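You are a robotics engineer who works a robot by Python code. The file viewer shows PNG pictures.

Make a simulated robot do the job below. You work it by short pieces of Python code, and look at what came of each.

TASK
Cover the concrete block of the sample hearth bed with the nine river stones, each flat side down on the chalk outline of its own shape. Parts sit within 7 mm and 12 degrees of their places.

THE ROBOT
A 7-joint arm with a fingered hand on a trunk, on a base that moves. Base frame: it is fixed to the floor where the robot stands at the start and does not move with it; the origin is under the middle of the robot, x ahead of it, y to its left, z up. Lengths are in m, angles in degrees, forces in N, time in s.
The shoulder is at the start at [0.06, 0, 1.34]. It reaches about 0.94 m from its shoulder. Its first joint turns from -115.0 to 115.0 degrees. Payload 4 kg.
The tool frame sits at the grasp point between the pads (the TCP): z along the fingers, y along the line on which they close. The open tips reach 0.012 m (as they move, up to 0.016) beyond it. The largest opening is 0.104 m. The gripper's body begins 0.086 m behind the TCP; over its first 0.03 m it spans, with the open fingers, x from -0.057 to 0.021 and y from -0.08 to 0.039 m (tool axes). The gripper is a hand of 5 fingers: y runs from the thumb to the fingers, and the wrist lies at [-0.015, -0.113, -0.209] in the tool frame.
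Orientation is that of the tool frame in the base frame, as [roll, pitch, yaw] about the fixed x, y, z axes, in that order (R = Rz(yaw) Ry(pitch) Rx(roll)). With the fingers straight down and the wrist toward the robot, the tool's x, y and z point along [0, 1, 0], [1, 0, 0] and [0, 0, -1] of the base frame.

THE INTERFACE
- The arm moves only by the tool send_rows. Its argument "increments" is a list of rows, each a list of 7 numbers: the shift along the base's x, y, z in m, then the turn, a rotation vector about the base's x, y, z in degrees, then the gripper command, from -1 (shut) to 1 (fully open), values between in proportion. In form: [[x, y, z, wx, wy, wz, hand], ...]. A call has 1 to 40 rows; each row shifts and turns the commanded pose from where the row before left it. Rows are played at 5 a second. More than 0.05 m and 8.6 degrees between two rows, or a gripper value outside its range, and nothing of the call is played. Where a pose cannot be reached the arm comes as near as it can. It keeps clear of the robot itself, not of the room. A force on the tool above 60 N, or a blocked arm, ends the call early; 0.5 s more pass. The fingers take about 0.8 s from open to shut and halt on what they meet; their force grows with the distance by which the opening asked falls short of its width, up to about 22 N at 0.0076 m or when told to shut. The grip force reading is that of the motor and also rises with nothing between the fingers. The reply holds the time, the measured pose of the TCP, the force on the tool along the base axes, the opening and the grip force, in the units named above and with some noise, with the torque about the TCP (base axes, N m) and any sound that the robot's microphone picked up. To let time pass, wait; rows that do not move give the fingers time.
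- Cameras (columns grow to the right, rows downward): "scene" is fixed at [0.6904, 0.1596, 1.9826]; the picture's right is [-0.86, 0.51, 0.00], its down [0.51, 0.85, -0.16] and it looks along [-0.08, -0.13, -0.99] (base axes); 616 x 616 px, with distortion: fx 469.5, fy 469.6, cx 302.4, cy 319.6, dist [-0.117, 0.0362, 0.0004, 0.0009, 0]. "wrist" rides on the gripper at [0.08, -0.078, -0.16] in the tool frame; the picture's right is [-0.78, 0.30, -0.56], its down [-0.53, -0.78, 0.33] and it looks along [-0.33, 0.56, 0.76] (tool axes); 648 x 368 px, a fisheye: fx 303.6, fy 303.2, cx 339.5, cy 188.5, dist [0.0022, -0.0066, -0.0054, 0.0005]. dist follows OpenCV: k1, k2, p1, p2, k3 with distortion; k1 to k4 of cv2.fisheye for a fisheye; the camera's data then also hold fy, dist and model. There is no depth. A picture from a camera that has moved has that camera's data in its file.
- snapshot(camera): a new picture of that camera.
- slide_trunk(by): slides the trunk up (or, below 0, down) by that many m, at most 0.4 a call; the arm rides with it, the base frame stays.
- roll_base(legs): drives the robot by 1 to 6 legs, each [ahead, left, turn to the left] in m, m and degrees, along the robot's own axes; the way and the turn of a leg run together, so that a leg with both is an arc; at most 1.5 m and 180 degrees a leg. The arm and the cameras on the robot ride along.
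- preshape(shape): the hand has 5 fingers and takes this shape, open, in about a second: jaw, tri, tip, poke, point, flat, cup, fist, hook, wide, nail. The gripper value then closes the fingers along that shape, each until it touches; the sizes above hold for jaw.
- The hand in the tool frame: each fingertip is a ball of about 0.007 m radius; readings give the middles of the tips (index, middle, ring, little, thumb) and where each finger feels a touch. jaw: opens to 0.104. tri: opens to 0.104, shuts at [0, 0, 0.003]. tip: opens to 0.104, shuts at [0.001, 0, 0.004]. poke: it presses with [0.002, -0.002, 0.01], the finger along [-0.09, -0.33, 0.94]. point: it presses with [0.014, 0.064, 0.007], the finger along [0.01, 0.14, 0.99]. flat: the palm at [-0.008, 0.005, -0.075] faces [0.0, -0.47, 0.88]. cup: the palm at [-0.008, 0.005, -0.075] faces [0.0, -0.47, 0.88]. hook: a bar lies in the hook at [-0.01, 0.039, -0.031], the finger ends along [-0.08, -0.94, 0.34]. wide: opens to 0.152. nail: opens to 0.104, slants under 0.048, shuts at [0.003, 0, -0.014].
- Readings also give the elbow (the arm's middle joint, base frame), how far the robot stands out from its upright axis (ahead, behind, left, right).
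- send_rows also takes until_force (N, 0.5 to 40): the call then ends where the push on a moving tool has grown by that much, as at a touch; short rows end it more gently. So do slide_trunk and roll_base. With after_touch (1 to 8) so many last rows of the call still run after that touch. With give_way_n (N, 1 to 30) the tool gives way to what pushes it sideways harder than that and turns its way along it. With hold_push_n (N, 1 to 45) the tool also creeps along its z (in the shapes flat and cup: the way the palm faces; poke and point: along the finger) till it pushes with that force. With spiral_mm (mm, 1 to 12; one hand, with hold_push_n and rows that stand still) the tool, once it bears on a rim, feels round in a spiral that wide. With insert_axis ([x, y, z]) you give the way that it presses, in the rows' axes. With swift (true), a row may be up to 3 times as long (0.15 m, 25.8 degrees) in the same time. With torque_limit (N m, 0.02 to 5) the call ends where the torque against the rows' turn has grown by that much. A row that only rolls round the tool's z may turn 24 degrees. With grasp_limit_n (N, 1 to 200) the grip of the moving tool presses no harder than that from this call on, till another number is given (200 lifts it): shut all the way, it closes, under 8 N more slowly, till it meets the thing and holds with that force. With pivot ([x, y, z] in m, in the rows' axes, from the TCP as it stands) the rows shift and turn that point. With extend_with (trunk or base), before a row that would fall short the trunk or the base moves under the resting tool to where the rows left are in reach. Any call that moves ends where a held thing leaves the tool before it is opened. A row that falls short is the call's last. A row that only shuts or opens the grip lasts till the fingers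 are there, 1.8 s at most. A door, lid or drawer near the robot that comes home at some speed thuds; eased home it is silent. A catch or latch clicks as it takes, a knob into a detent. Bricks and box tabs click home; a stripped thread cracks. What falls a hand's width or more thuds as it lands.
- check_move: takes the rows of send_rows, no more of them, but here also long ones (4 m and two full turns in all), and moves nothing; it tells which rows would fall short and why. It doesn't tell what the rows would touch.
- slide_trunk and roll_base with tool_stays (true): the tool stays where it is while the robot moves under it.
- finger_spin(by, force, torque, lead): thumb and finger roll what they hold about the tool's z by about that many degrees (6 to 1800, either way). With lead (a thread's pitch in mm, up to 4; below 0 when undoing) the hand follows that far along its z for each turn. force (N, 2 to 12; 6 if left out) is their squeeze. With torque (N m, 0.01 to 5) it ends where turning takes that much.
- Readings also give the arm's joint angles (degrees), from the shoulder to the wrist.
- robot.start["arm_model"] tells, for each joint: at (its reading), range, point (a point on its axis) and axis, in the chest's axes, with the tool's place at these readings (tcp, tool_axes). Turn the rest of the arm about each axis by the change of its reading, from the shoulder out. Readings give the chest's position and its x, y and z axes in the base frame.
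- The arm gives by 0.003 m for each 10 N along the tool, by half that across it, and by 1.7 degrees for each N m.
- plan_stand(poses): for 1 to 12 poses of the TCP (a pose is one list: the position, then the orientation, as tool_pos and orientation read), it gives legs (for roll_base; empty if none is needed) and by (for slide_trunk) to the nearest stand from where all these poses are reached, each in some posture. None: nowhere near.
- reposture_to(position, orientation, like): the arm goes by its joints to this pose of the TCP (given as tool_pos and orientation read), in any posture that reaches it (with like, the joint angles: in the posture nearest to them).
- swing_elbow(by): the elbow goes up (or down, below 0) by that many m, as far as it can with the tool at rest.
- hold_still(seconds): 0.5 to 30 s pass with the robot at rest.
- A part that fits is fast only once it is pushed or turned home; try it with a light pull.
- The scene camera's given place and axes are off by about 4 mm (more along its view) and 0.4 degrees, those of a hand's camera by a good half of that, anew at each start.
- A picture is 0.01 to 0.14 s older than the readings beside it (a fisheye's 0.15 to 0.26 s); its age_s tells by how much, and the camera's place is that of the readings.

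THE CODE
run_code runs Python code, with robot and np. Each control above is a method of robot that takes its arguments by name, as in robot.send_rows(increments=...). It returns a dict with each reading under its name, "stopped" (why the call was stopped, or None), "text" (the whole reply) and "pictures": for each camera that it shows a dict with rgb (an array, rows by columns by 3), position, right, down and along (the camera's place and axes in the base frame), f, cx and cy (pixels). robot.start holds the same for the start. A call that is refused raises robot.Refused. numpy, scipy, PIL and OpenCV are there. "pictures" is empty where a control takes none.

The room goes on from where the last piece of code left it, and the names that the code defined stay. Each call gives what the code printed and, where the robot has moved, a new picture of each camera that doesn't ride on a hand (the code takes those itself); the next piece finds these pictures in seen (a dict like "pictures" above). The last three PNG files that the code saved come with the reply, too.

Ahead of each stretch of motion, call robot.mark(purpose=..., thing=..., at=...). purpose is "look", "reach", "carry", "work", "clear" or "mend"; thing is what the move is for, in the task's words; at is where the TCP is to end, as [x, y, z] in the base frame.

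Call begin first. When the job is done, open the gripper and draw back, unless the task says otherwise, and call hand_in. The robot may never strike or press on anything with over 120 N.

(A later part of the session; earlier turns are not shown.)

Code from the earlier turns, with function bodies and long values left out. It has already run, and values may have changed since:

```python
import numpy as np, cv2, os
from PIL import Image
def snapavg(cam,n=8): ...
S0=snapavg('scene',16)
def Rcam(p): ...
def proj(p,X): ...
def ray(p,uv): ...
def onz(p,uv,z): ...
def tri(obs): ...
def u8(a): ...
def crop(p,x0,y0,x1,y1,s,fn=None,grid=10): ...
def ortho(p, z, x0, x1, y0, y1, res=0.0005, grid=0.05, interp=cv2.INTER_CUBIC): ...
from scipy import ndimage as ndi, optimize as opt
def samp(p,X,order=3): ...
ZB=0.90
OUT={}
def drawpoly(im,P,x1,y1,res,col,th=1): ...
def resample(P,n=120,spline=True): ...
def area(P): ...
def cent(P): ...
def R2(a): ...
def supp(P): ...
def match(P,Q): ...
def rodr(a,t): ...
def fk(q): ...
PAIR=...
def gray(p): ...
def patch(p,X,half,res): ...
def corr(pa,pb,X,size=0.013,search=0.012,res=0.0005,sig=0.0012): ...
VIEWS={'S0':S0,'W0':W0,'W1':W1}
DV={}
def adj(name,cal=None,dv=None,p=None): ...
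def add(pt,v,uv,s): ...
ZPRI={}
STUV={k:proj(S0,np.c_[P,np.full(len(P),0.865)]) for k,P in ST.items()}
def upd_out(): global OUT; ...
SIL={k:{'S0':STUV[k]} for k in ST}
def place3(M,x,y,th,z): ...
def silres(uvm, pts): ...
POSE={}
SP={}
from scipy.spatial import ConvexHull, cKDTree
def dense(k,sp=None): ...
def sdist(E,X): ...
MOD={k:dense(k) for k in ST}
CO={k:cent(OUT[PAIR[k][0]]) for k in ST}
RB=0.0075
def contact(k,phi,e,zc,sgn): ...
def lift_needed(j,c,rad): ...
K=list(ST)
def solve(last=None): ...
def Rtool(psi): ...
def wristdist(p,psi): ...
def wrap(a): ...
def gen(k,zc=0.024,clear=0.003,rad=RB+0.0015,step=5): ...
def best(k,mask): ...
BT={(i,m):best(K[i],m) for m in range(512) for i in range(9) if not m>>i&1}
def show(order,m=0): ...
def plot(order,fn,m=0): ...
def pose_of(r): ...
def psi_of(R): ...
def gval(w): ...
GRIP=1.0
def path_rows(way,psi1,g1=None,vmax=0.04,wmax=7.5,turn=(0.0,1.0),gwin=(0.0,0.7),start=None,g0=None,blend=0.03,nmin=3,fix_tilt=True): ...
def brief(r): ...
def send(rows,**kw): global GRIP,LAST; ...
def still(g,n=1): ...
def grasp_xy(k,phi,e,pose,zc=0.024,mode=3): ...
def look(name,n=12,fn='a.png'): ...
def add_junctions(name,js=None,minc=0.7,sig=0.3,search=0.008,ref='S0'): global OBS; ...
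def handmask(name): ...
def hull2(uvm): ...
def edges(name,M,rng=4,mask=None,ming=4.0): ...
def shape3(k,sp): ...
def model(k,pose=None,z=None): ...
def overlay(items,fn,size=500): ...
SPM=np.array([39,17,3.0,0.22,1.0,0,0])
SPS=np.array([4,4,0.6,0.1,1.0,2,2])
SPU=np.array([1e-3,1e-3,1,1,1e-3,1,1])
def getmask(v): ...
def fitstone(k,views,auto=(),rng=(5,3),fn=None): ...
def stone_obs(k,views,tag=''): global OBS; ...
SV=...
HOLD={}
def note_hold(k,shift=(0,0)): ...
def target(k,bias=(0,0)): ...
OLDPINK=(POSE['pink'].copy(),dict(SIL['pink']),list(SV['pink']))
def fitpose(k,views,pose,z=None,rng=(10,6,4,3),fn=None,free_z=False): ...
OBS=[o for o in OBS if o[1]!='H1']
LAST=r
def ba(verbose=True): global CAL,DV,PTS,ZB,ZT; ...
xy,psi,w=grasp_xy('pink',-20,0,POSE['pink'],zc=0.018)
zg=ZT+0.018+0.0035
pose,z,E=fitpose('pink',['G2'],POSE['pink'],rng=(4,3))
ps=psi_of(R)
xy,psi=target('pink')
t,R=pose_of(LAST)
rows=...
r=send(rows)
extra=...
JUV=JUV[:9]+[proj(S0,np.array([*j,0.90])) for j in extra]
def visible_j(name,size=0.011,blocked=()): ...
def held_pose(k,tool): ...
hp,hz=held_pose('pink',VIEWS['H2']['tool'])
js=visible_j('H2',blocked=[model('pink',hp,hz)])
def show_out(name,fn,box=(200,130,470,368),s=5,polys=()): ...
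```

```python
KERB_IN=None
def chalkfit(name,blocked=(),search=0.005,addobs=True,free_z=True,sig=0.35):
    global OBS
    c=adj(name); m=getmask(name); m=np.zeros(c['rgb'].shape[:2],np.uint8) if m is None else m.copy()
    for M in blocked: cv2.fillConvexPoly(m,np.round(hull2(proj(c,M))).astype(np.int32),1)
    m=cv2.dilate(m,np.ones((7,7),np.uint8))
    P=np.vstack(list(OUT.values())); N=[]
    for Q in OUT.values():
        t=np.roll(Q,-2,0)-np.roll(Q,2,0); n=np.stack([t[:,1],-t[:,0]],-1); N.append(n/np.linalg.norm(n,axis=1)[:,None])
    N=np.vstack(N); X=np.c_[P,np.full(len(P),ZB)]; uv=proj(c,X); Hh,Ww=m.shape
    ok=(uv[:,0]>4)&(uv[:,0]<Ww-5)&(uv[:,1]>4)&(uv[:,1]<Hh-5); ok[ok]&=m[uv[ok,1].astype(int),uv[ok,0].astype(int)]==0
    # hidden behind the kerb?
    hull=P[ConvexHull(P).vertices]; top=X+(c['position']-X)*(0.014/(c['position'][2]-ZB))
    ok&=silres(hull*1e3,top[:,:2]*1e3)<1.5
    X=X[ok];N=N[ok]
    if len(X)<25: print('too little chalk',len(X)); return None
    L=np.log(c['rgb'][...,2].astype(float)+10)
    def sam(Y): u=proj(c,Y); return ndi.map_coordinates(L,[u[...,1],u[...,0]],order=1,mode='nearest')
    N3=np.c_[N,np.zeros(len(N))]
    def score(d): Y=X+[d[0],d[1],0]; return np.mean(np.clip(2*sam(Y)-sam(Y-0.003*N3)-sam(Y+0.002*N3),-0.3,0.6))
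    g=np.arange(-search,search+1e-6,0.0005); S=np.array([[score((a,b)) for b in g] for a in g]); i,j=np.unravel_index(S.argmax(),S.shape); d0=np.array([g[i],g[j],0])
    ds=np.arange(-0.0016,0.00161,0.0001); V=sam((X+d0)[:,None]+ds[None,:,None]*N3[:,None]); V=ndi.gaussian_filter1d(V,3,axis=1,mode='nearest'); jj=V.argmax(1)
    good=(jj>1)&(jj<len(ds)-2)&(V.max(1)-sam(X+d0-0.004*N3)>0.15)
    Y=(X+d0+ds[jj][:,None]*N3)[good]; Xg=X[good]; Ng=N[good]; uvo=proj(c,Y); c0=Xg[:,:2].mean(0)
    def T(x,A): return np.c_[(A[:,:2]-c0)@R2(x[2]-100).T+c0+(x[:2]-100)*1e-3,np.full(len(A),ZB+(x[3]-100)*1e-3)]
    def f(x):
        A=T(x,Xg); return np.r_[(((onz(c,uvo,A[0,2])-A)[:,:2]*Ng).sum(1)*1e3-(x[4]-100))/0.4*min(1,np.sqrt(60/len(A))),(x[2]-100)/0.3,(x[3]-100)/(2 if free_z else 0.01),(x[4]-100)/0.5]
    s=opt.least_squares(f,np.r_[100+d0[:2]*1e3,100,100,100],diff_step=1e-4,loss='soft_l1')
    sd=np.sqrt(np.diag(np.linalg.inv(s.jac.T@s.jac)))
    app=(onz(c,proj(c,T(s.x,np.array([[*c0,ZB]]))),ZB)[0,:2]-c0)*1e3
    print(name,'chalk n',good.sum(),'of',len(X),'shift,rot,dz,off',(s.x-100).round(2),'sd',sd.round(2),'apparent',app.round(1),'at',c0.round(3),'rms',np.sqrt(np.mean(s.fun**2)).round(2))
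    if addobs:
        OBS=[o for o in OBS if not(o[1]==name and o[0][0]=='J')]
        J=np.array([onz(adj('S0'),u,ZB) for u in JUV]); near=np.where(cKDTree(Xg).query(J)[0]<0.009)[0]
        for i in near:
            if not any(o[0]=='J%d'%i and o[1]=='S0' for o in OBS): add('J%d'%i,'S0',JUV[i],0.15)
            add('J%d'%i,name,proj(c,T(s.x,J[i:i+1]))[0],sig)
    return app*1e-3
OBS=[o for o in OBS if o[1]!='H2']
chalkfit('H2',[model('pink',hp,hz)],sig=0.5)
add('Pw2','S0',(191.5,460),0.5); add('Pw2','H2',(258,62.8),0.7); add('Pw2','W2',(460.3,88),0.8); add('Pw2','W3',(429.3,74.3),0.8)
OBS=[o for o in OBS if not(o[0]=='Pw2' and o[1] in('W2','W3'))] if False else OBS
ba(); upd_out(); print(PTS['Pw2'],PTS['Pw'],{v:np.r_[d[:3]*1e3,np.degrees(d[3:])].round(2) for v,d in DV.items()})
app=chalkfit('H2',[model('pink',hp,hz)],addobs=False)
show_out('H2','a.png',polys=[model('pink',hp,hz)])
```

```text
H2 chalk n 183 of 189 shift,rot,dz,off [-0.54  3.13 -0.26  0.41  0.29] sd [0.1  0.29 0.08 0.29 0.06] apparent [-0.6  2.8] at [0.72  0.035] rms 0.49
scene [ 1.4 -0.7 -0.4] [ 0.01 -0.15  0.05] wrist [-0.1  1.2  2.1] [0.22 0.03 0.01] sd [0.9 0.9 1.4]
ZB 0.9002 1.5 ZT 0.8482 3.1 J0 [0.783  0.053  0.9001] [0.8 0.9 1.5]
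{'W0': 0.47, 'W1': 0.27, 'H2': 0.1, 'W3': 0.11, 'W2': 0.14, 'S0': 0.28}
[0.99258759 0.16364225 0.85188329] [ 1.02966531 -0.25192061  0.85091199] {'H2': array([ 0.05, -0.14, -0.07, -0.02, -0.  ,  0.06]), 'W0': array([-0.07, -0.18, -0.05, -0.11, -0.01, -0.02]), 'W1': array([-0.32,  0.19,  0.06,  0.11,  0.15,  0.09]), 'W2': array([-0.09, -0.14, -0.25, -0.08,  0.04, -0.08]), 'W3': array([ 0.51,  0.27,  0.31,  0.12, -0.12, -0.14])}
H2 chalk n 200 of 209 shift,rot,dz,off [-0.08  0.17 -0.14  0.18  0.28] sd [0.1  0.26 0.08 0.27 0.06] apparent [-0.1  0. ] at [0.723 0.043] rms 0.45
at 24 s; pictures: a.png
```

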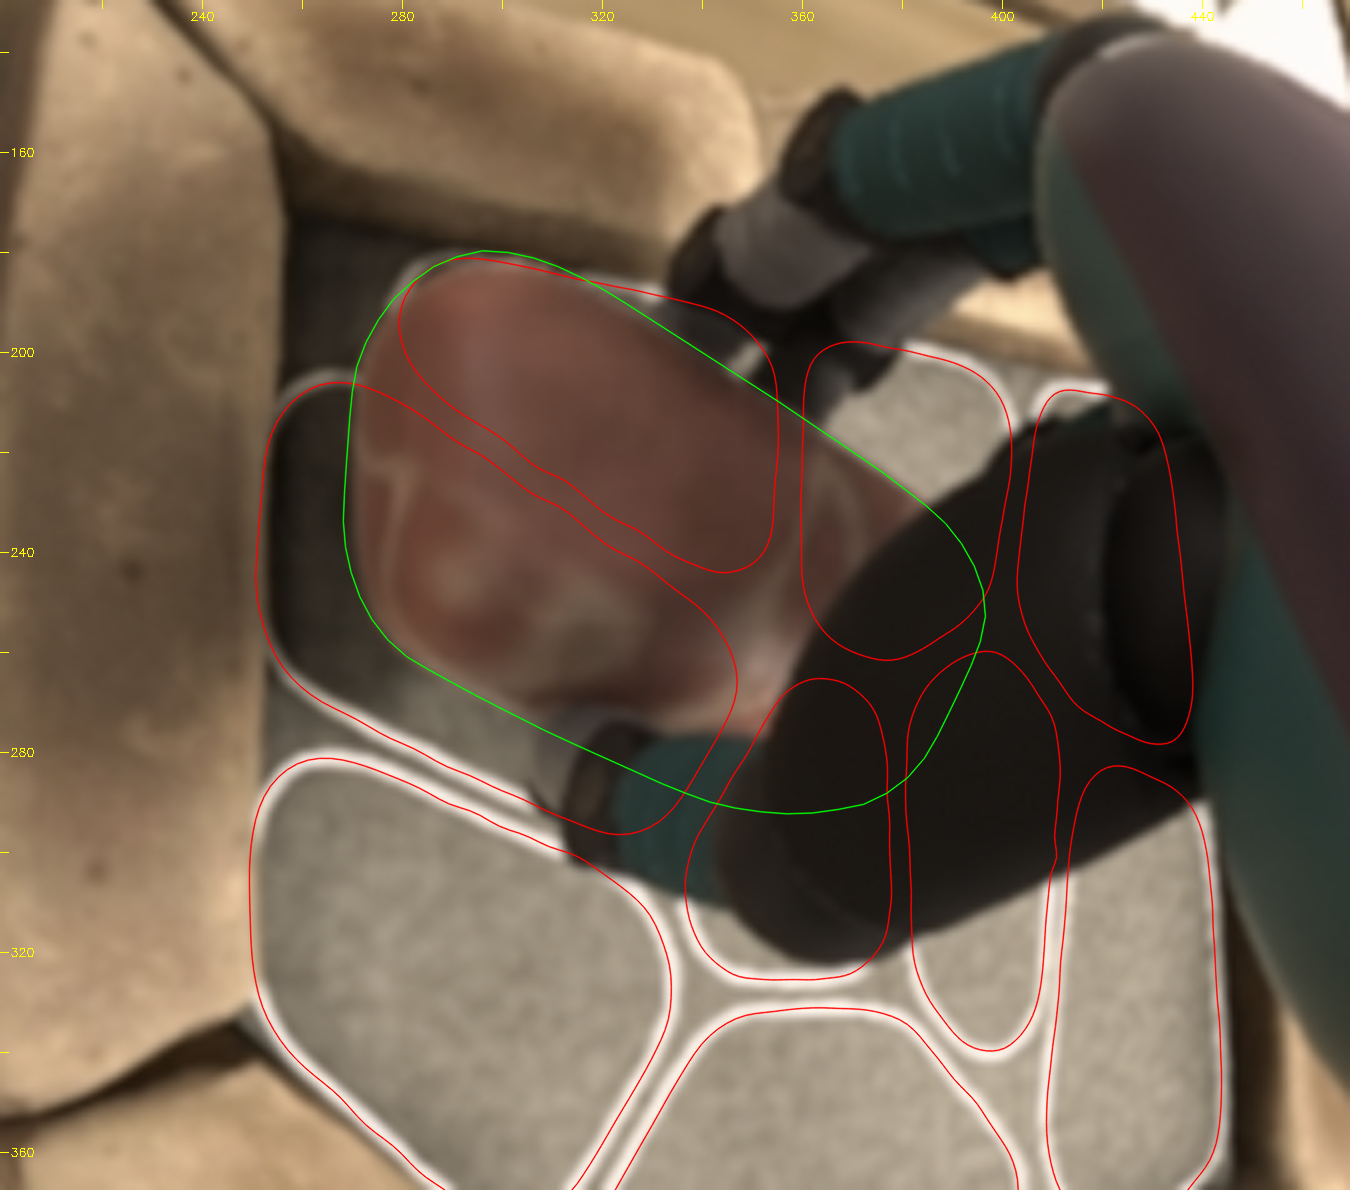

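```python
for k in SV: fitstone(k,SV[k],rng=(2,))
def fitmulti(k,groups,fn=None,reedge=()):
    # groups: list of [pose,z,{view:edge points}]
    cams={v:adj(v) for g in groups for v in g[2]}
    for it in range(2):
        for g in groups:
            for v in g[2]:
                if v in reedge: g[2][v]=edges(v,model(k,g[0],g[1]),3,getmask(v))
        x0=np.r_[SP[k]/SPU,np.concatenate([g[0]*[1e3,1e3,1] for g in groups])]
        def f(x):
            M0=shape3(k,x[:7]*SPU); r=[(x[:7]-SPM)/SPS]
            for i,g in enumerate(groups):
                M=place3(M0,*(x[7+3*i:10+3*i]*[1e-3,1e-3,1]),g[1])
                for v,s in g[2].items(): r.append(silres(proj(cams[v],M),s)/0.4*min(1,np.sqrt(18/len(s))))
            return np.concatenate(r)
        s=opt.least_squares(lambda dx:f(x0+dx-100),np.full(len(x0),100.),diff_step=2e-4,loss='soft_l1'); x=x0+s.x-100
        SP[k]=x[:7]*SPU
        for i,g in enumerate(groups): g[0]=x[7+3*i:10+3*i]*[1e-3,1e-3,1]
    print(k,x.round(2),'rms',np.sqrt(np.mean(s.fun**2)).round(2))
    if fn: overlay([(v,model(k,g[0],g[1]),s) for g in groups for v,s in g[2].items()],fn,450)
hp,hz=held_pose('pink',VIEWS['H2']['tool']); hz=VIEWS['H2']['tool'][0][2]-(0.8698-ZT)-0.0008
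GP=[[OLDPINK[0].copy(),ZT,{v:OLDPINK[1][v] for v in OLDPINK[2]}],[POSE['pink'].copy(),ZT,{'W3':None}],[np.array([0.7232,-0.3246,77.2]),ZT,{'G2':None}],[hp,hz,{'H2':None}]]
fitmulti('pink',GP,'a.png',reedge=['W3','G2','H2'])
for g,v in ((GP[2],'G2'),(GP[3],'H2')):
    t,R=VIEWS[v]['tool']; ps=psi_of(R); print(v,R2(-ps)@(g[0][:2]-t[:2]),g[0][2]-ps)
```

```text
cream [ 665.27 -198.24  -79.83   39.06   14.49    3.15    0.73    1.4    -1.22   -5.27] rms 0.53
brown [ 769.85 -176.9  -156.21   39.83   18.75    3.28    0.16    0.21   -0.26   -2.6 ] rms 0.49
grey [ 900.68 -311.32  -85.51   38.44   16.78    3.25    0.25    1.54   -1.68    1.76] rms 0.35
small [ 929.89 -188.08  -62.8    40.43   16.79    2.23    0.2     0.18   -0.64    2.23] rms 0.46
pink [  36.42   19.22    3.24    0.14    1.36   -1.4    -2.32  718.79 -328.49  105.07  724.2  -324.23   79.27  724.07 -324.33   77.76  779.09  106.36    1.12] rms 0.53
G2 [0.00143473 0.00008214] 18.95853536235473
H2 [ 0.00193548 -0.00045232] 19.52481127859875
at 24 s; pictures: a.png
```

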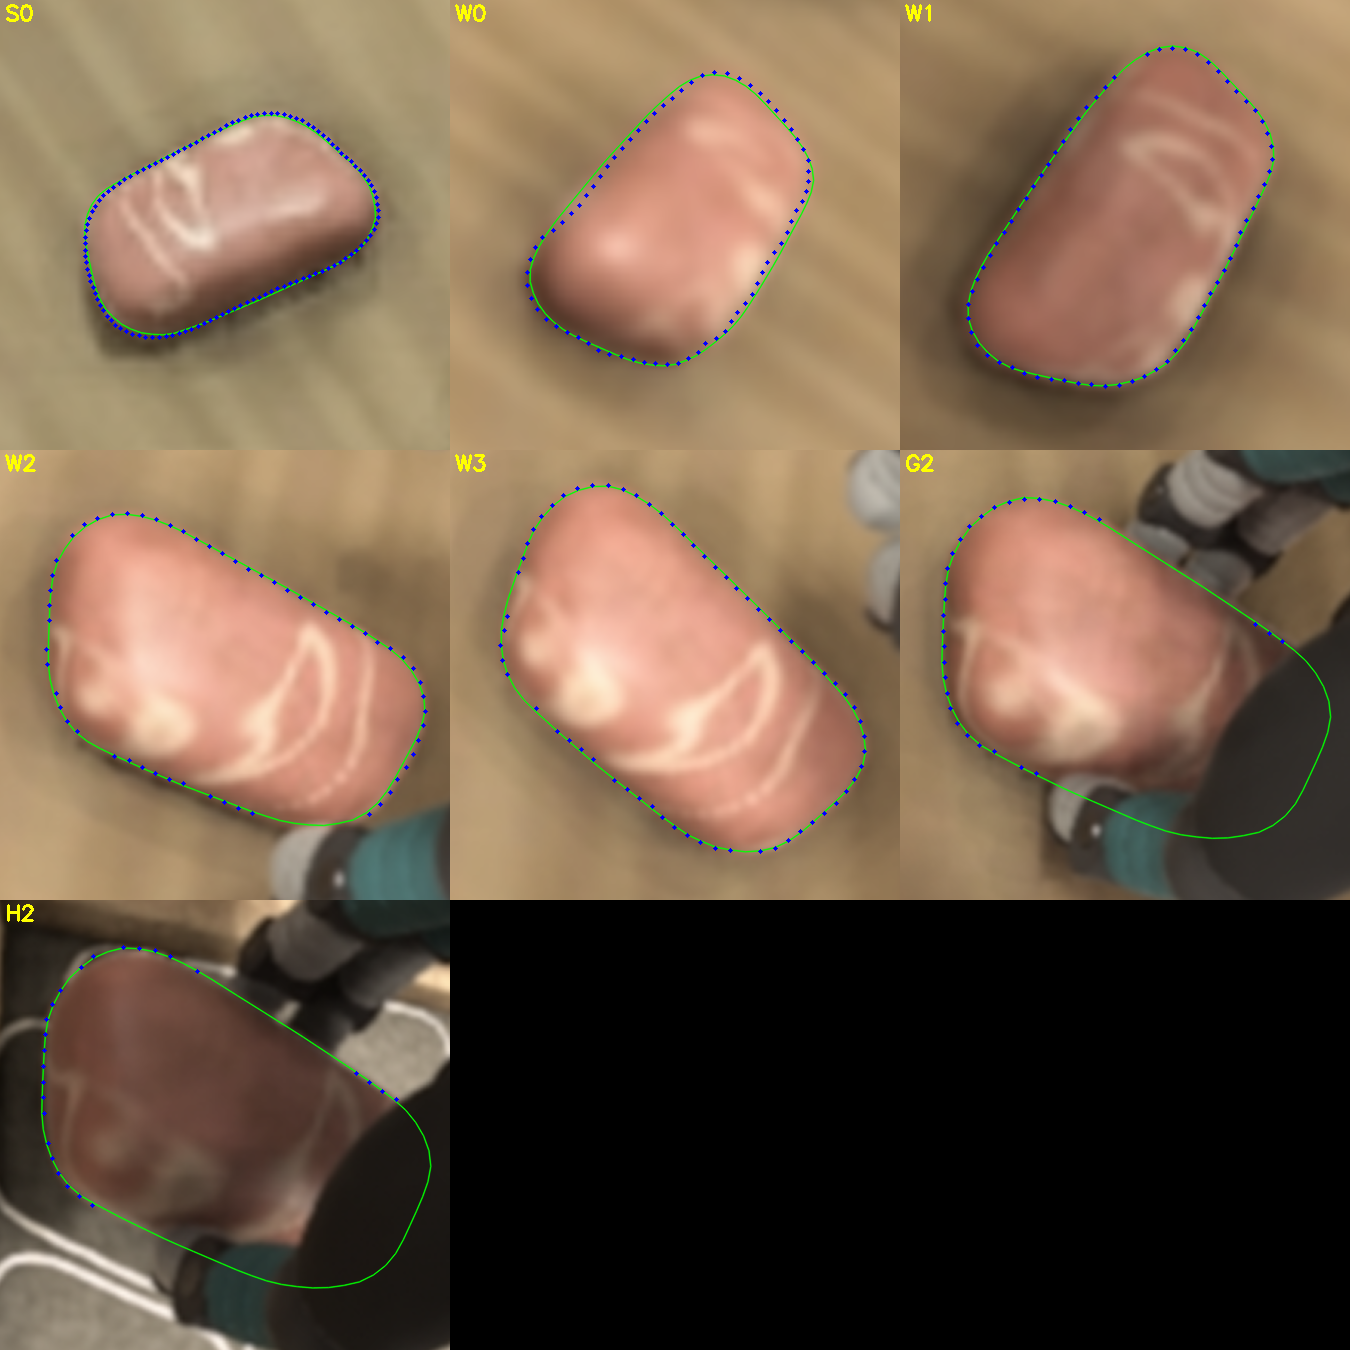

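```python
for k in K: CO[k]=cent(OUT[PAIR[k][0]])
t,R=VIEWS['H2']['tool']; ps=psi_of(R)
HOLD['pink']=dict(off=np.array([0.0017,-0.0002]),dth=19.3,h=0.8698-ZT+0.0008,psi=ps)
xy,psi=target('pink'); zt=ZB+HOLD['pink']['h']; print(CO['pink'],xy,psi,zt)
def lower_rows(xy,psi,zt,pre=0.005,over=0.004,step=0.0015):
    t,R=pose_of(LAST)
    rows=path_rows([[xy[0],xy[1],t[2]-0.004],[xy[0],xy[1],zt+pre]],psi,vmax=0.005,turn=(0,0.3),blend=0.004)
    return rows+[[0,0,-step,0,0,0,GRIP]]*int(np.ceil((pre+over)/step))
robot.mark(purpose='carry',thing='pink river stone',at=[float(xy[0]),float(xy[1]),float(zt)])
r=send(lower_rows(xy,psi,zt),until_force=3.0)
look('P1')
```

```text
[0.77606402 0.10813767] [0.77452566 0.10888831] -19.3 0.9225838856303121
stopped: stopped in row 14: the force on the tool changed by as much as was asked; the commanded pose now lies on the row's line, as far along as the tool got
clock: 27.6
tool_pos: [0.7732, 0.1073, 0.9198]
orientation: [179.9, 0.0, 70.6]
ft_force: [-0.1, 0.4, -1.4]
wrist_torque: [-0.01, 0.0, 0.0]
grip_width: 0.0377
grasp_force: 22.1
fingertips: [[0.0089, 0.0271, 0.0048], [-0.009, 0.0277, 0.0038], [-0.0251, -0.0042, -0.0645], [-0.0371, -0.006, -0.0704], [-0.0004, -0.0272, 0.0025]]
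touch: [[0.0089, 0.0256, 0.0041], [-0.0091, 0.024, 0.0036], -, -, [0.0006, -0.0216, 0.0022]]
joint angles: [-46.8, 71.6, -24.4, 110.8, 25.2, -21.8, 36.7]
joints allow a turn about the tool's z of: [180.0, -360.0]
trunk travel left (down, up): [-0.922, 0.068]
stopped in row 14: the force on the tool changed by as much as was asked; the commanded pose now lies on the row's line, as far along as the tool got
at 28 s; pictures: scene, a.png
```

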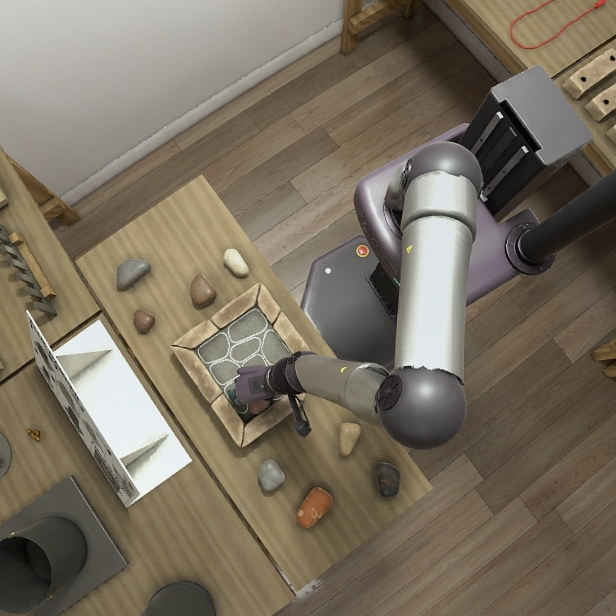

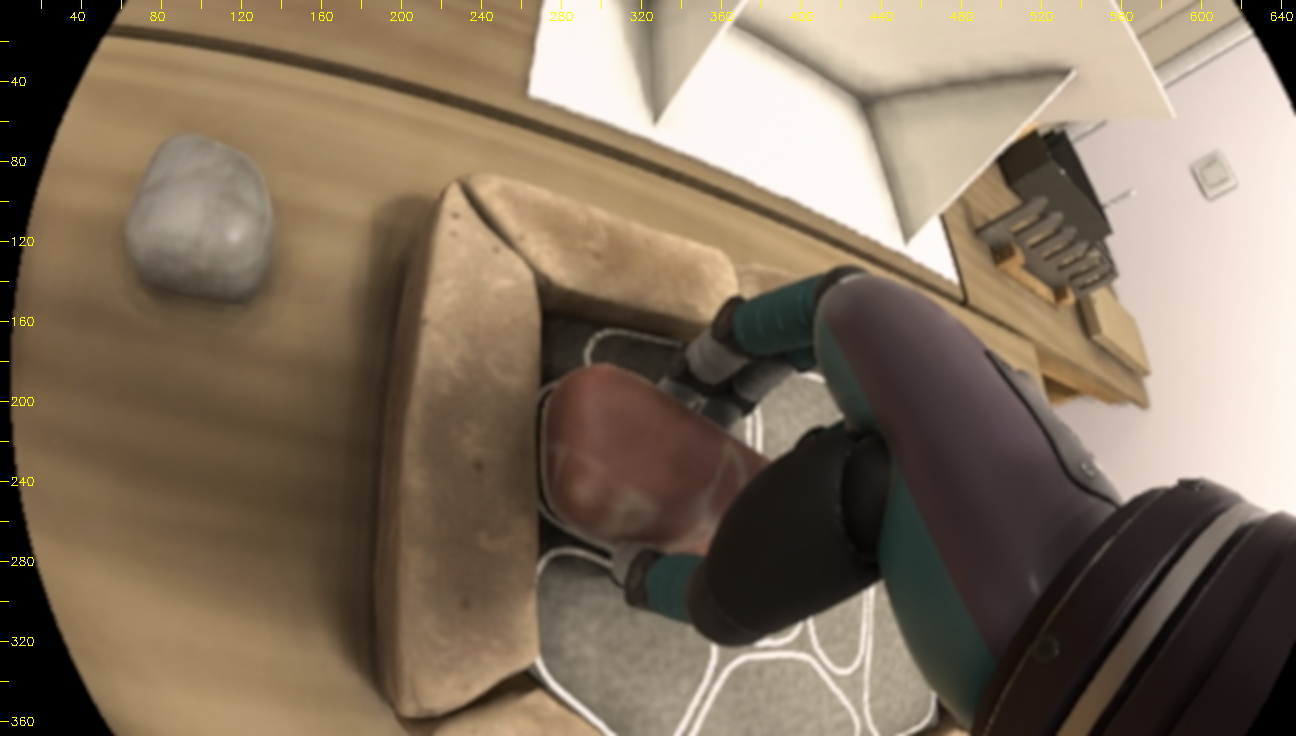

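```python
ZPRI['dz']=(0.050,0.0005)
hp,hz=held_pose('pink',VIEWS['P1']['tool'])
chalkfit('P1',[model('pink',hp,ZB)],sig=0.5)
add('Pw2','P1',(263.8,47.3),0.7)
ba(); upd_out()
for k in K: CO[k]=cent(OUT[PAIR[k][0]])
for k in SV: fitstone(k,SV[k],rng=(2,))
GP[0][1]=GP[1][1]=GP[2][1]=ZT; GP[3]=[hp,ZB,{'P1':None}]
fitmulti('pink',GP,None,reedge=['P1'])
print('err',(GP[3][0][:2]-CO['pink'])*1e3,GP[3][0][2])
show_out('P1','a.png',polys=[model('pink',GP[3][0],ZB),model('pink',[*CO['pink'],0],ZB)])
```

```text
P1 chalk n 153 of 163 shift,rot,dz,off [-2.49  1.78  0.05  0.49  0.33] sd [0.09 0.22 0.08 0.2  0.06] apparent [-2.5  1.3] at [0.733 0.043] rms 0.46
scene [ 1.4 -0.7 -0.4] [ 0.01 -0.19  0.13] wrist [0.  1.1 2.6] [0.18 0.07 0.09] sd [0.9 0.8 1.4]
ZB 0.8998 1.5 ZT 0.8497 1.6 J0 [0.7824 0.0534 0.8998] [0.7 0.8 1.5]
{'W0': 0.52, 'W1': 0.26, 'H2': 0.15, 'P1': 0.21, 'W3': 0.1, 'W2': 0.15, 'S0': 0.28}
cream [ 665.12 -198.02  -79.79   37.51   12.73    3.13    0.59    1.37   -1.24   -5.53] rms 0.5
brown [ 769.61 -176.52 -156.28   38.45   17.46    3.17    0.12    0.17   -0.18   -2.74] rms 0.48
grey [ 900.44 -310.53  -85.58   37.18   15.01    3.17    0.21    1.57   -1.77    1.83] rms 0.35
small [ 929.64 -187.41  -62.06   42.74   19.03    1.58    0.13    0.24   -1.5     1.48] rms 0.43
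pink [  35.13   15.74    3.47    0.11    1.24   -1.56   -2.6   718.82 -328.07  104.99  724.3  -323.8    79.06  724.13 -324.07   77.23  775.55  107.53   -0.28] rms 0.53
err [ 0.13664984 -1.05355661] -0.27828781106613576
at 28 s; pictures: a.png
```

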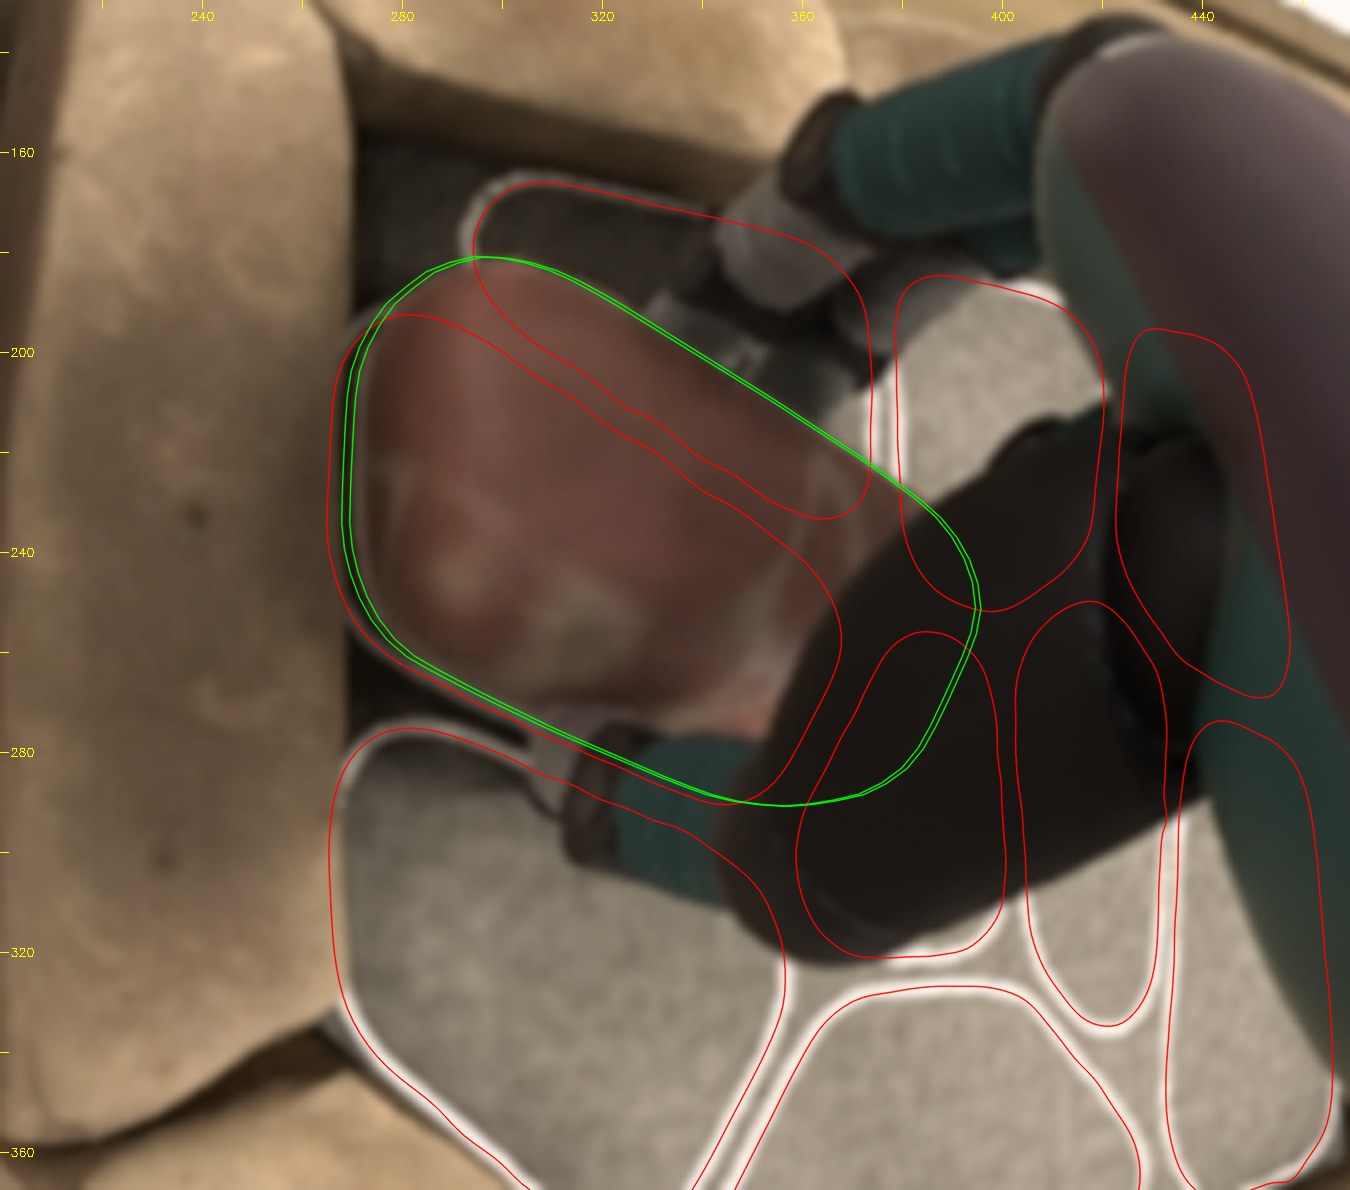

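```python
print(tri([(adj('S0'),np.array([271.8,414.7])),(adj('P1'),np.array([238.5,233])),(adj('H2'),np.array([226,244]))]))
for nm,X in [('left1',(0.76,0.165)),('left2',(0.80,0.168)),('left3',(0.73,0.162)),('far',(0.858,0.12))]:
    for v in ('H2',):
        Y,c=corr(adj('P1'),adj(v),np.array([*X,0.915]),size=0.008,search=0.006,sig=0.0006)
        if Y is not None: print(nm,c,tri([(adj('P1'),proj(adj('P1'),np.array([*X,0.915]))),(adj(v),proj(adj(v),Y))])[0])
for nm,X in [('right1',(0.79,-0.085)),('near1',(0.645,-0.02)),('right2',(0.73,-0.088)),('right3',(0.83,-0.08)),('farj',(0.865,0.068)),('near2',(0.645,0.03))]:
    for v in ('W1','W3'):
        Y,c=corr(adj('S0'),adj(v),np.array([*X,0.915]),size=0.011,search=0.01,sig=0.001)
        if Y is not None and c>0.6: print(nm,v,round(c,2),tri([(adj('S0'),proj(adj('S0'),np.array([*X,0.915]))),(adj(v),proj(adj(v),Y))])[0].round(4))
SIL['lgrey']={'S0':STUV['lgrey']}; c=cent(onz(adj('S0'),STUV['lgrey'],ZT+0.018)[:,:2]); POSE['lgrey'][:2]=c
SPM=np.array([37,16,3.1,0.2,1.0,0,0]); SPS=np.array([3,3,0.4,0.1,1.0,2,2])
fitstone('lgrey',['S0','H2','P1'],auto=['H2','P1'],rng=(6,4,3),fn='a.png'); SV['lgrey']=['S0','H2','P1']
for k in ['orange','black','tan']:
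    POSE[k][:2]=cent(onz(adj('S0'),STUV[k],ZT+0.018)[:,:2]); fitstone(k,['S0'],rng=(2,))
for k in ['cream','brown','grey','small']: fitstone(k,SV[k],rng=(2,))
Image.fromarray(np.hstack([ortho(adj(v),0.915,0.62,0.92,-0.12,0.22,0.0005) for v in ('S0','W1')])).save('b.png')
```

```text
(array([0.76891062, 0.16769548, 0.91388375]), [array([ 0. , -0.1]), array([0.1, 0. ]), array([-0.3, -0.4])])
left1 0.890171 [0.76078885 0.1640554  0.91139461]
left2 0.9709119 [0.79879321 0.16851867 0.917506  ]
left3 0.8921725 [0.7299924  0.16185208 0.91451608]
far 0.72214854 [0.85194627 0.12362538 0.92221253]
right1 W1 0.89 [ 0.7902 -0.0853  0.9146]
right1 W3 0.84 [ 0.7904 -0.0854  0.9139]
near1 W1 0.95 [ 0.6452 -0.0201  0.9152]
right2 W1 0.97 [ 0.7301 -0.0879  0.9163]
right2 W3 0.92 [ 0.7301 -0.0878  0.9161]
right3 W1 0.98 [ 0.8298 -0.0797  0.9162]
right3 W3 0.96 [ 0.8299 -0.0798  0.9162]
farj W3 0.72 [0.8652 0.0679 0.9146]
near2 W1 0.96 [0.645  0.0301 0.9161]
lgrey [844.83 285.81  93.17  44.92  17.38   3.01   0.29   1.28  -3.61  -0.79] rms 0.5
orange [796.09 398.89  18.36  37.26  16.44   3.16   0.2    1.75   1.52  -0.08] rms 0.25
black [617.92 433.39  64.73  37.79  16.4    3.2    0.13   0.51  -0.68   1.93] rms 0.33
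tan [644.72 302.47 -38.19  36.43  17.28   3.04   0.21   0.51   1.49   1.69] rms 0.43
cream [ 665.12 -198.03  -79.78   37.32   12.73    3.16    0.59    1.36   -1.27   -5.44] rms 0.51
brown [ 769.61 -176.52 -156.28   38.09   17.29    3.25    0.12    0.17   -0.26   -2.76] rms 0.48
grey [ 900.44 -310.53  -85.58   37.18   15.01    3.17    0.21    1.57   -1.77    1.83] rms 0.35
small [ 929.53 -187.4   -62.7    38.07   15.52    2.36    0.13    0.03   -0.88    2.07] rms 0.48
at 28 s; pictures: a.png, b.png
```

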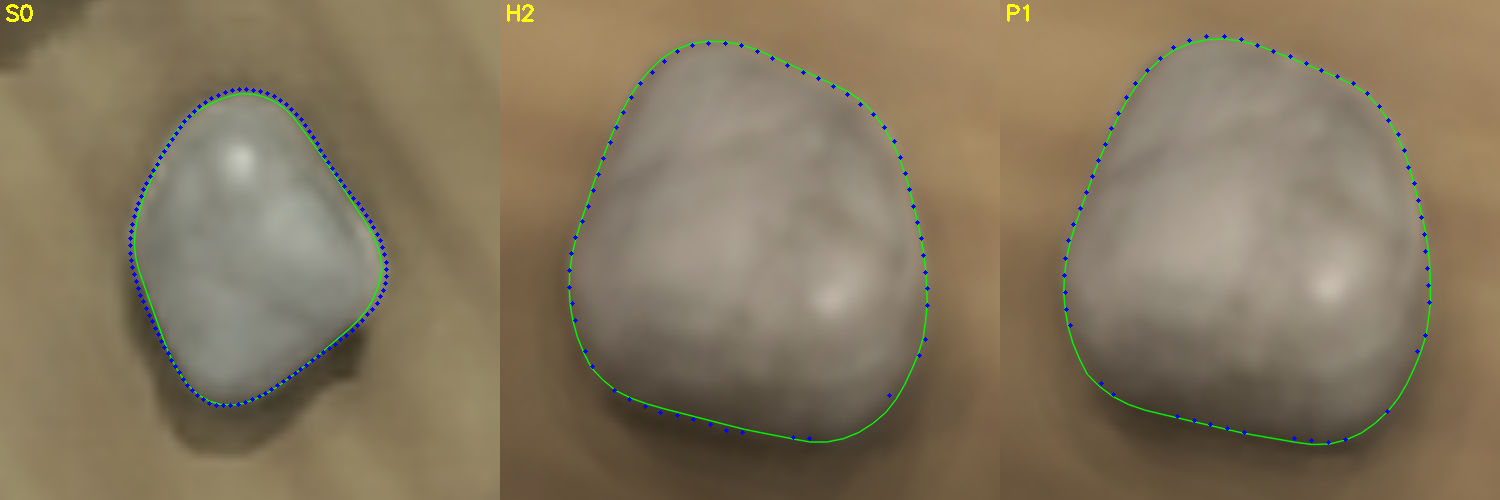

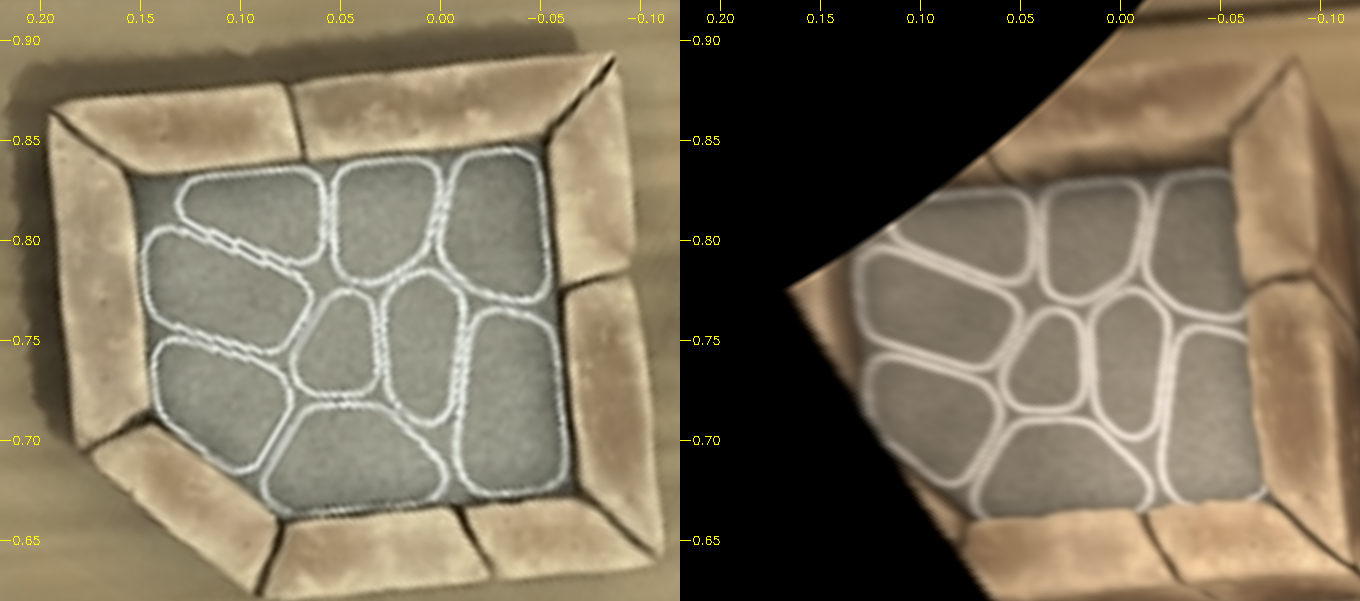

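```python
KERB=np.array([(0.832,0.152),(0.850,-0.056),(0.668,-0.070),(0.660,0.080),(0.710,0.147)])
def kerb_lift(c,r=0.007):
    d=silres(KERB*1e3,c[None,:2]*1e3)[0]*1e-3   # >0: over the kerb
    rr=0.005; hz=0.0155
    if d>=rr: need=hz+r
    elif d<=-r: return 0.
    else: need=hz-rr+np.sqrt((r+rr)**2-(rr-d)**2)
    return max(0.,need-c[2])
for k in K: MOD[k]=dense(k)
def gen(k,zc=0.019,clear=0.003,rad=RB+0.001,step=5):
    L=[]
    for phi in range(-180,180,step):
        pp=phi+POSE[k][2]
        az_p=np.degrees(np.arctan2(POSE[k][1],POSE[k][0]-0.35)); az_q=np.degrees(np.arctan2(CO[k][1],CO[k][0]-0.35))
        if abs(pp-az_p)>140 or abs(phi-az_q)>140: continue
        wd=max(wristdist([*POSE[k][:2],ZT+0.023],pp),wristdist([*CO[k],ZB+0.023],phi))
        if wd>0.76: continue
        ycost=(max(abs(pp-az_p),abs(phi-az_q))/125)**4+(max(wd-0.68,0)/0.05)
        dev=lambda c: np.degrees(np.arctan2(c[1][0]*c[2][1]-c[1][1]*c[2][0],c[1][:2]@c[2][:2]))
        for e in np.arange(-0.008,0.0081,0.002):
            th=contact(k,phi,e,zc,-1)
            if abs(dev(th))>20: continue
            o3=np.r_[CO[k],0]
            lt=[0 if j==k else lift_needed(j,th[0]+o3+th[2]*clear,rad) for j in K]
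            for mode,offs in ((2,(0,)),(3,(-0.009,0.009))):
                fs=[contact(k,phi,e+o,zc,1) for o in offs]
                w=max(f[3] for f in fs)+th[3]-2*RB
                ds=[dev(f) for f in fs]
                if w>0.096 or abs(np.mean(ds))>20 or max(np.abs(ds))>35: continue
                lf=[0 if j==k else max([lt[n]]+[lift_needed(j,f[0]+o3+f[2]*clear,rad) for f in fs]) for n,j in enumerate(K)]
                kl=max(kerb_lift(f[0]+o3) for f in fs+[th])
                q=(max(abs(dev(th)),abs(np.mean(ds)))/10)**2+(max(np.abs(ds))/28)**4+(e/0.005)**2*(1.0 if mode==2 else 0.4)+(max(w-0.06,0)/0.03)**2+(1.5 if mode==2 else 0)+ycost
                L.append((phi,e,zc,w,dev(th),ds[0],ds[-1],*lf,mode,q,wd,kl))
    return np.array(L)
CAND={k:gen(k) for k in K if k!='pink'}
def best(k,mask):
    C=CAND[k]; js=[7+i for i in range(9) if mask>>i&1]+[19]
    lf=C[:,js].max(1)
    cost=(lf*1e3/5)**1.4+C[:,17]
    i=np.argmin(cost); return cost[i],C[i],lf[i]
def replan(done):
    global BT
    m0=sum(1<<K.index(k) for k in done)
    BT={(i,m):best(K[i],m) for m in range(512) if m&m0==m0 for i in range(9) if not m>>i&1}
    D={m0:(0,[])}
    for m in range(512):
        if m&m0!=m0 or m==m0: continue
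        D[m]=min(((D[m^(1<<i)][0]+BT[i,m^(1<<i)][0],D[m^(1<<i)][1]+[i]) for i in range(9) if (m^m0)>>i&1),key=lambda t:t[0])
    return m0,sorted([(D[511^(1<<l)][0]+BT[l,511^(1<<l)][0],D[511^(1<<l)][1]+[l]) for l in range(9) if not m0>>l&1])
m0,sols=replan(['pink'])
for c,o in sols: print(round(c,2),[PAIR[K[i]][0] for i in o], round(BT[o[-1],511^(1<<o[-1])][2]*1e3,1))
for n in range(4): show(sols[n][1],m0); print()
for n in range(3): plot(sols[n][1],'p%d.png'%n,m0)
```

```text
20.56 ['G', 'F', 'H', 'I', 'A', 'C', 'B', 'E'] 24.1
21.43 ['F', 'H', 'E', 'A', 'I', 'G', 'C', 'B'] 15.8
22.21 ['G', 'F', 'E', 'C', 'A', 'B', 'I', 'H'] 16.9
22.28 ['H', 'I', 'C', 'A', 'B', 'F', 'E', 'G'] 0.3
23.49 ['A', 'B', 'F', 'H', 'I', 'E', 'G', 'C'] 6.7
24.31 ['H', 'E', 'C', 'A', 'B', 'I', 'G', 'F'] 25.4
24.62 ['G', 'F', 'H', 'E', 'A', 'C', 'B', 'I'] 24.0
28.14 ['F', 'H', 'E', 'B', 'C', 'I', 'G', 'A'] 24.7
   orange G mode 3.0 pick 108 place 90.0 e 0 w 56 ang [-5.  6.  6.] lift 3.5 cost 1.36 wd 0.633
   cream F mode 3.0 pick -80 place 0.0 e -2 w 76 ang [  2.  26. -21.] lift 0.0 cost 1.13 wd 0.391
   brown H mode 3.0 pick -71 place 85.0 e -6 w 70 ang [-10.  -2. -14.] lift 3.2 cost 2.3 wd 0.456
   grey I mode 3.0 pick -81 place 5.0 e 2 w 56 ang [-0.  8. -1.] lift 3.5 cost 0.81 wd 0.611
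   tan A mode 2.0 pick 47 place 85.0 e 0 w 74 ang [-3. -2. -2.] lift 0.0 cost 1.96 wd 0.516
   black C mode 3.0 pick 155 place 90.0 e 2 w 54 ang [-5. 11. -6.] lift 3.5 cost 1.31 wd 0.607
   lgrey B mode 3.0 pick 78 place -15.0 e -2 w 69 ang [-11.  -1. -19.] lift 3.5 cost 2.2 wd 0.577
   small E mode 3.0 pick -8 place 55.0 e 4 w 42 ang [ 1. -3. -5.] lift 24.1 cost 9.48 wd 0.563

   cream F mode 3.0 pick 10 place 90.0 e -2 w 42 ang [ 5.  1. -5.] lift 0.0 cost 0.62 wd 0.475
   brown H mode 3.0 pick -71 place 85.0 e -6 w 70 ang [-10.  -2. -14.] lift 3.2 cost 2.3 wd 0.456
   small E mode 3.0 pick -63 place 0.0 e -4 w 50 ang [ -4.  24. -27.] lift 0.0 cost 1.25 wd 0.583
   tan A mode 2.0 pick 47 place 85.0 e 0 w 74 ang [-3. -2. -2.] lift 0.0 cost 1.96 wd 0.516
   grey I mode 2.0 pick 9 place 95.0 e 8 w 93 ang [-7. -4. -4.] lift 0.0 cost 6.02 wd 0.615
   orange G mode 3.0 pick 18 place 0.0 e 2 w 96 ang [  1.  14. -14.] lift 3.2 cost 2.09 wd 0.554
   black C mode 3.0 pick 155 place 90.0 e 2 w 54 ang [-5. 11. -6.] lift 3.5 cost 1.31 wd 0.607
   lgrey B mode 3.0 pick 93 place 0.0 e 4 w 64 ang [ -6.  -4. -10.] lift 15.8 cost 5.88 wd 0.603

   orange G mode 3.0 pick 108 place 90.0 e 0 w 56 ang [-5.  6.  6.] lift 3.5 cost 1.36 wd 0.633
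   cream F mode 3.0 pick -80 place 0.0 e -2 w 76 ang [  2.  26. -21.] lift 0.0 cost 1.13 wd 0.391
   small E mode 3.0 pick -63 place 0.0 e -4 w 50 ang [ -4.  24. -27.] lift 0.0 cost 1.25 wd 0.583
   black C mode 3.0 pick 155 place 90.0 e 2 w 54 ang [-5. 11. -6.] lift 3.5 cost 1.31 wd 0.607
   tan A mode 2.0 pick 47 place 85.0 e 0 w 74 ang [-3. -2. -2.] lift 0.0 cost 1.96 wd 0.516
   lgrey B mode 3.0 pick 93 place 0.0 e 4 w 64 ang [ -6.  -4. -10.] lift 15.8 cost 5.88 wd 0.603
   grey I mode 3.0 pick -16 place 70.0 e 0 w 86 ang [10. 12. 10.] lift 0.0 cost 2.03 wd 0.586
   brown H mode 3.0 pick -71 place 85.0 e -4 w 70 ang [ -6.  -6. -16.] lift 16.9 cost 7.29 wd 0.456

   brown H mode 3.0 pick -71 place 85.0 e -6 w 70 ang [-10.  -2. -14.] lift 3.2 cost 2.3 wd 0.456
   grey I mode 3.0 pick -81 place 5.0 e 2 w 56 ang [-0.  8. -1.] lift 3.5 cost 0.81 wd 0.611
   black C mode 3.0 pick 155 place 90.0 e 2 w 54 ang [-5. 11. -6.] lift 3.5 cost 1.31 wd 0.607
   tan A mode 2.0 pick 47 place 85.0 e 0 w 74 ang [-3. -2. -2.] lift 0.0 cost 1.96 wd 0.516
   lgrey B mode 3.0 pick 123 place 30.0 e 2 w 59 ang [ -3.  20. -17.] lift 3.5 cost 1.37 wd 0.657
   cream F mode 3.0 pick 10 place 90.0 e -2 w 42 ang [ 5.  1. -5.] lift 0.0 cost 0.62 wd 0.475
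   small E mode 3.0 pick -8 place 55.0 e 4 w 42 ang [ 1. -3. -5.] lift 24.1 cost 9.48 wd 0.563
   orange G mode 2.0 pick -7 place -25.0 e 2 w 93 ang [10. 12. 12.] lift 0.3 cost 4.43 wd 0.579
at 28 s; pictures: p0.png, p1.png, p2.png
```

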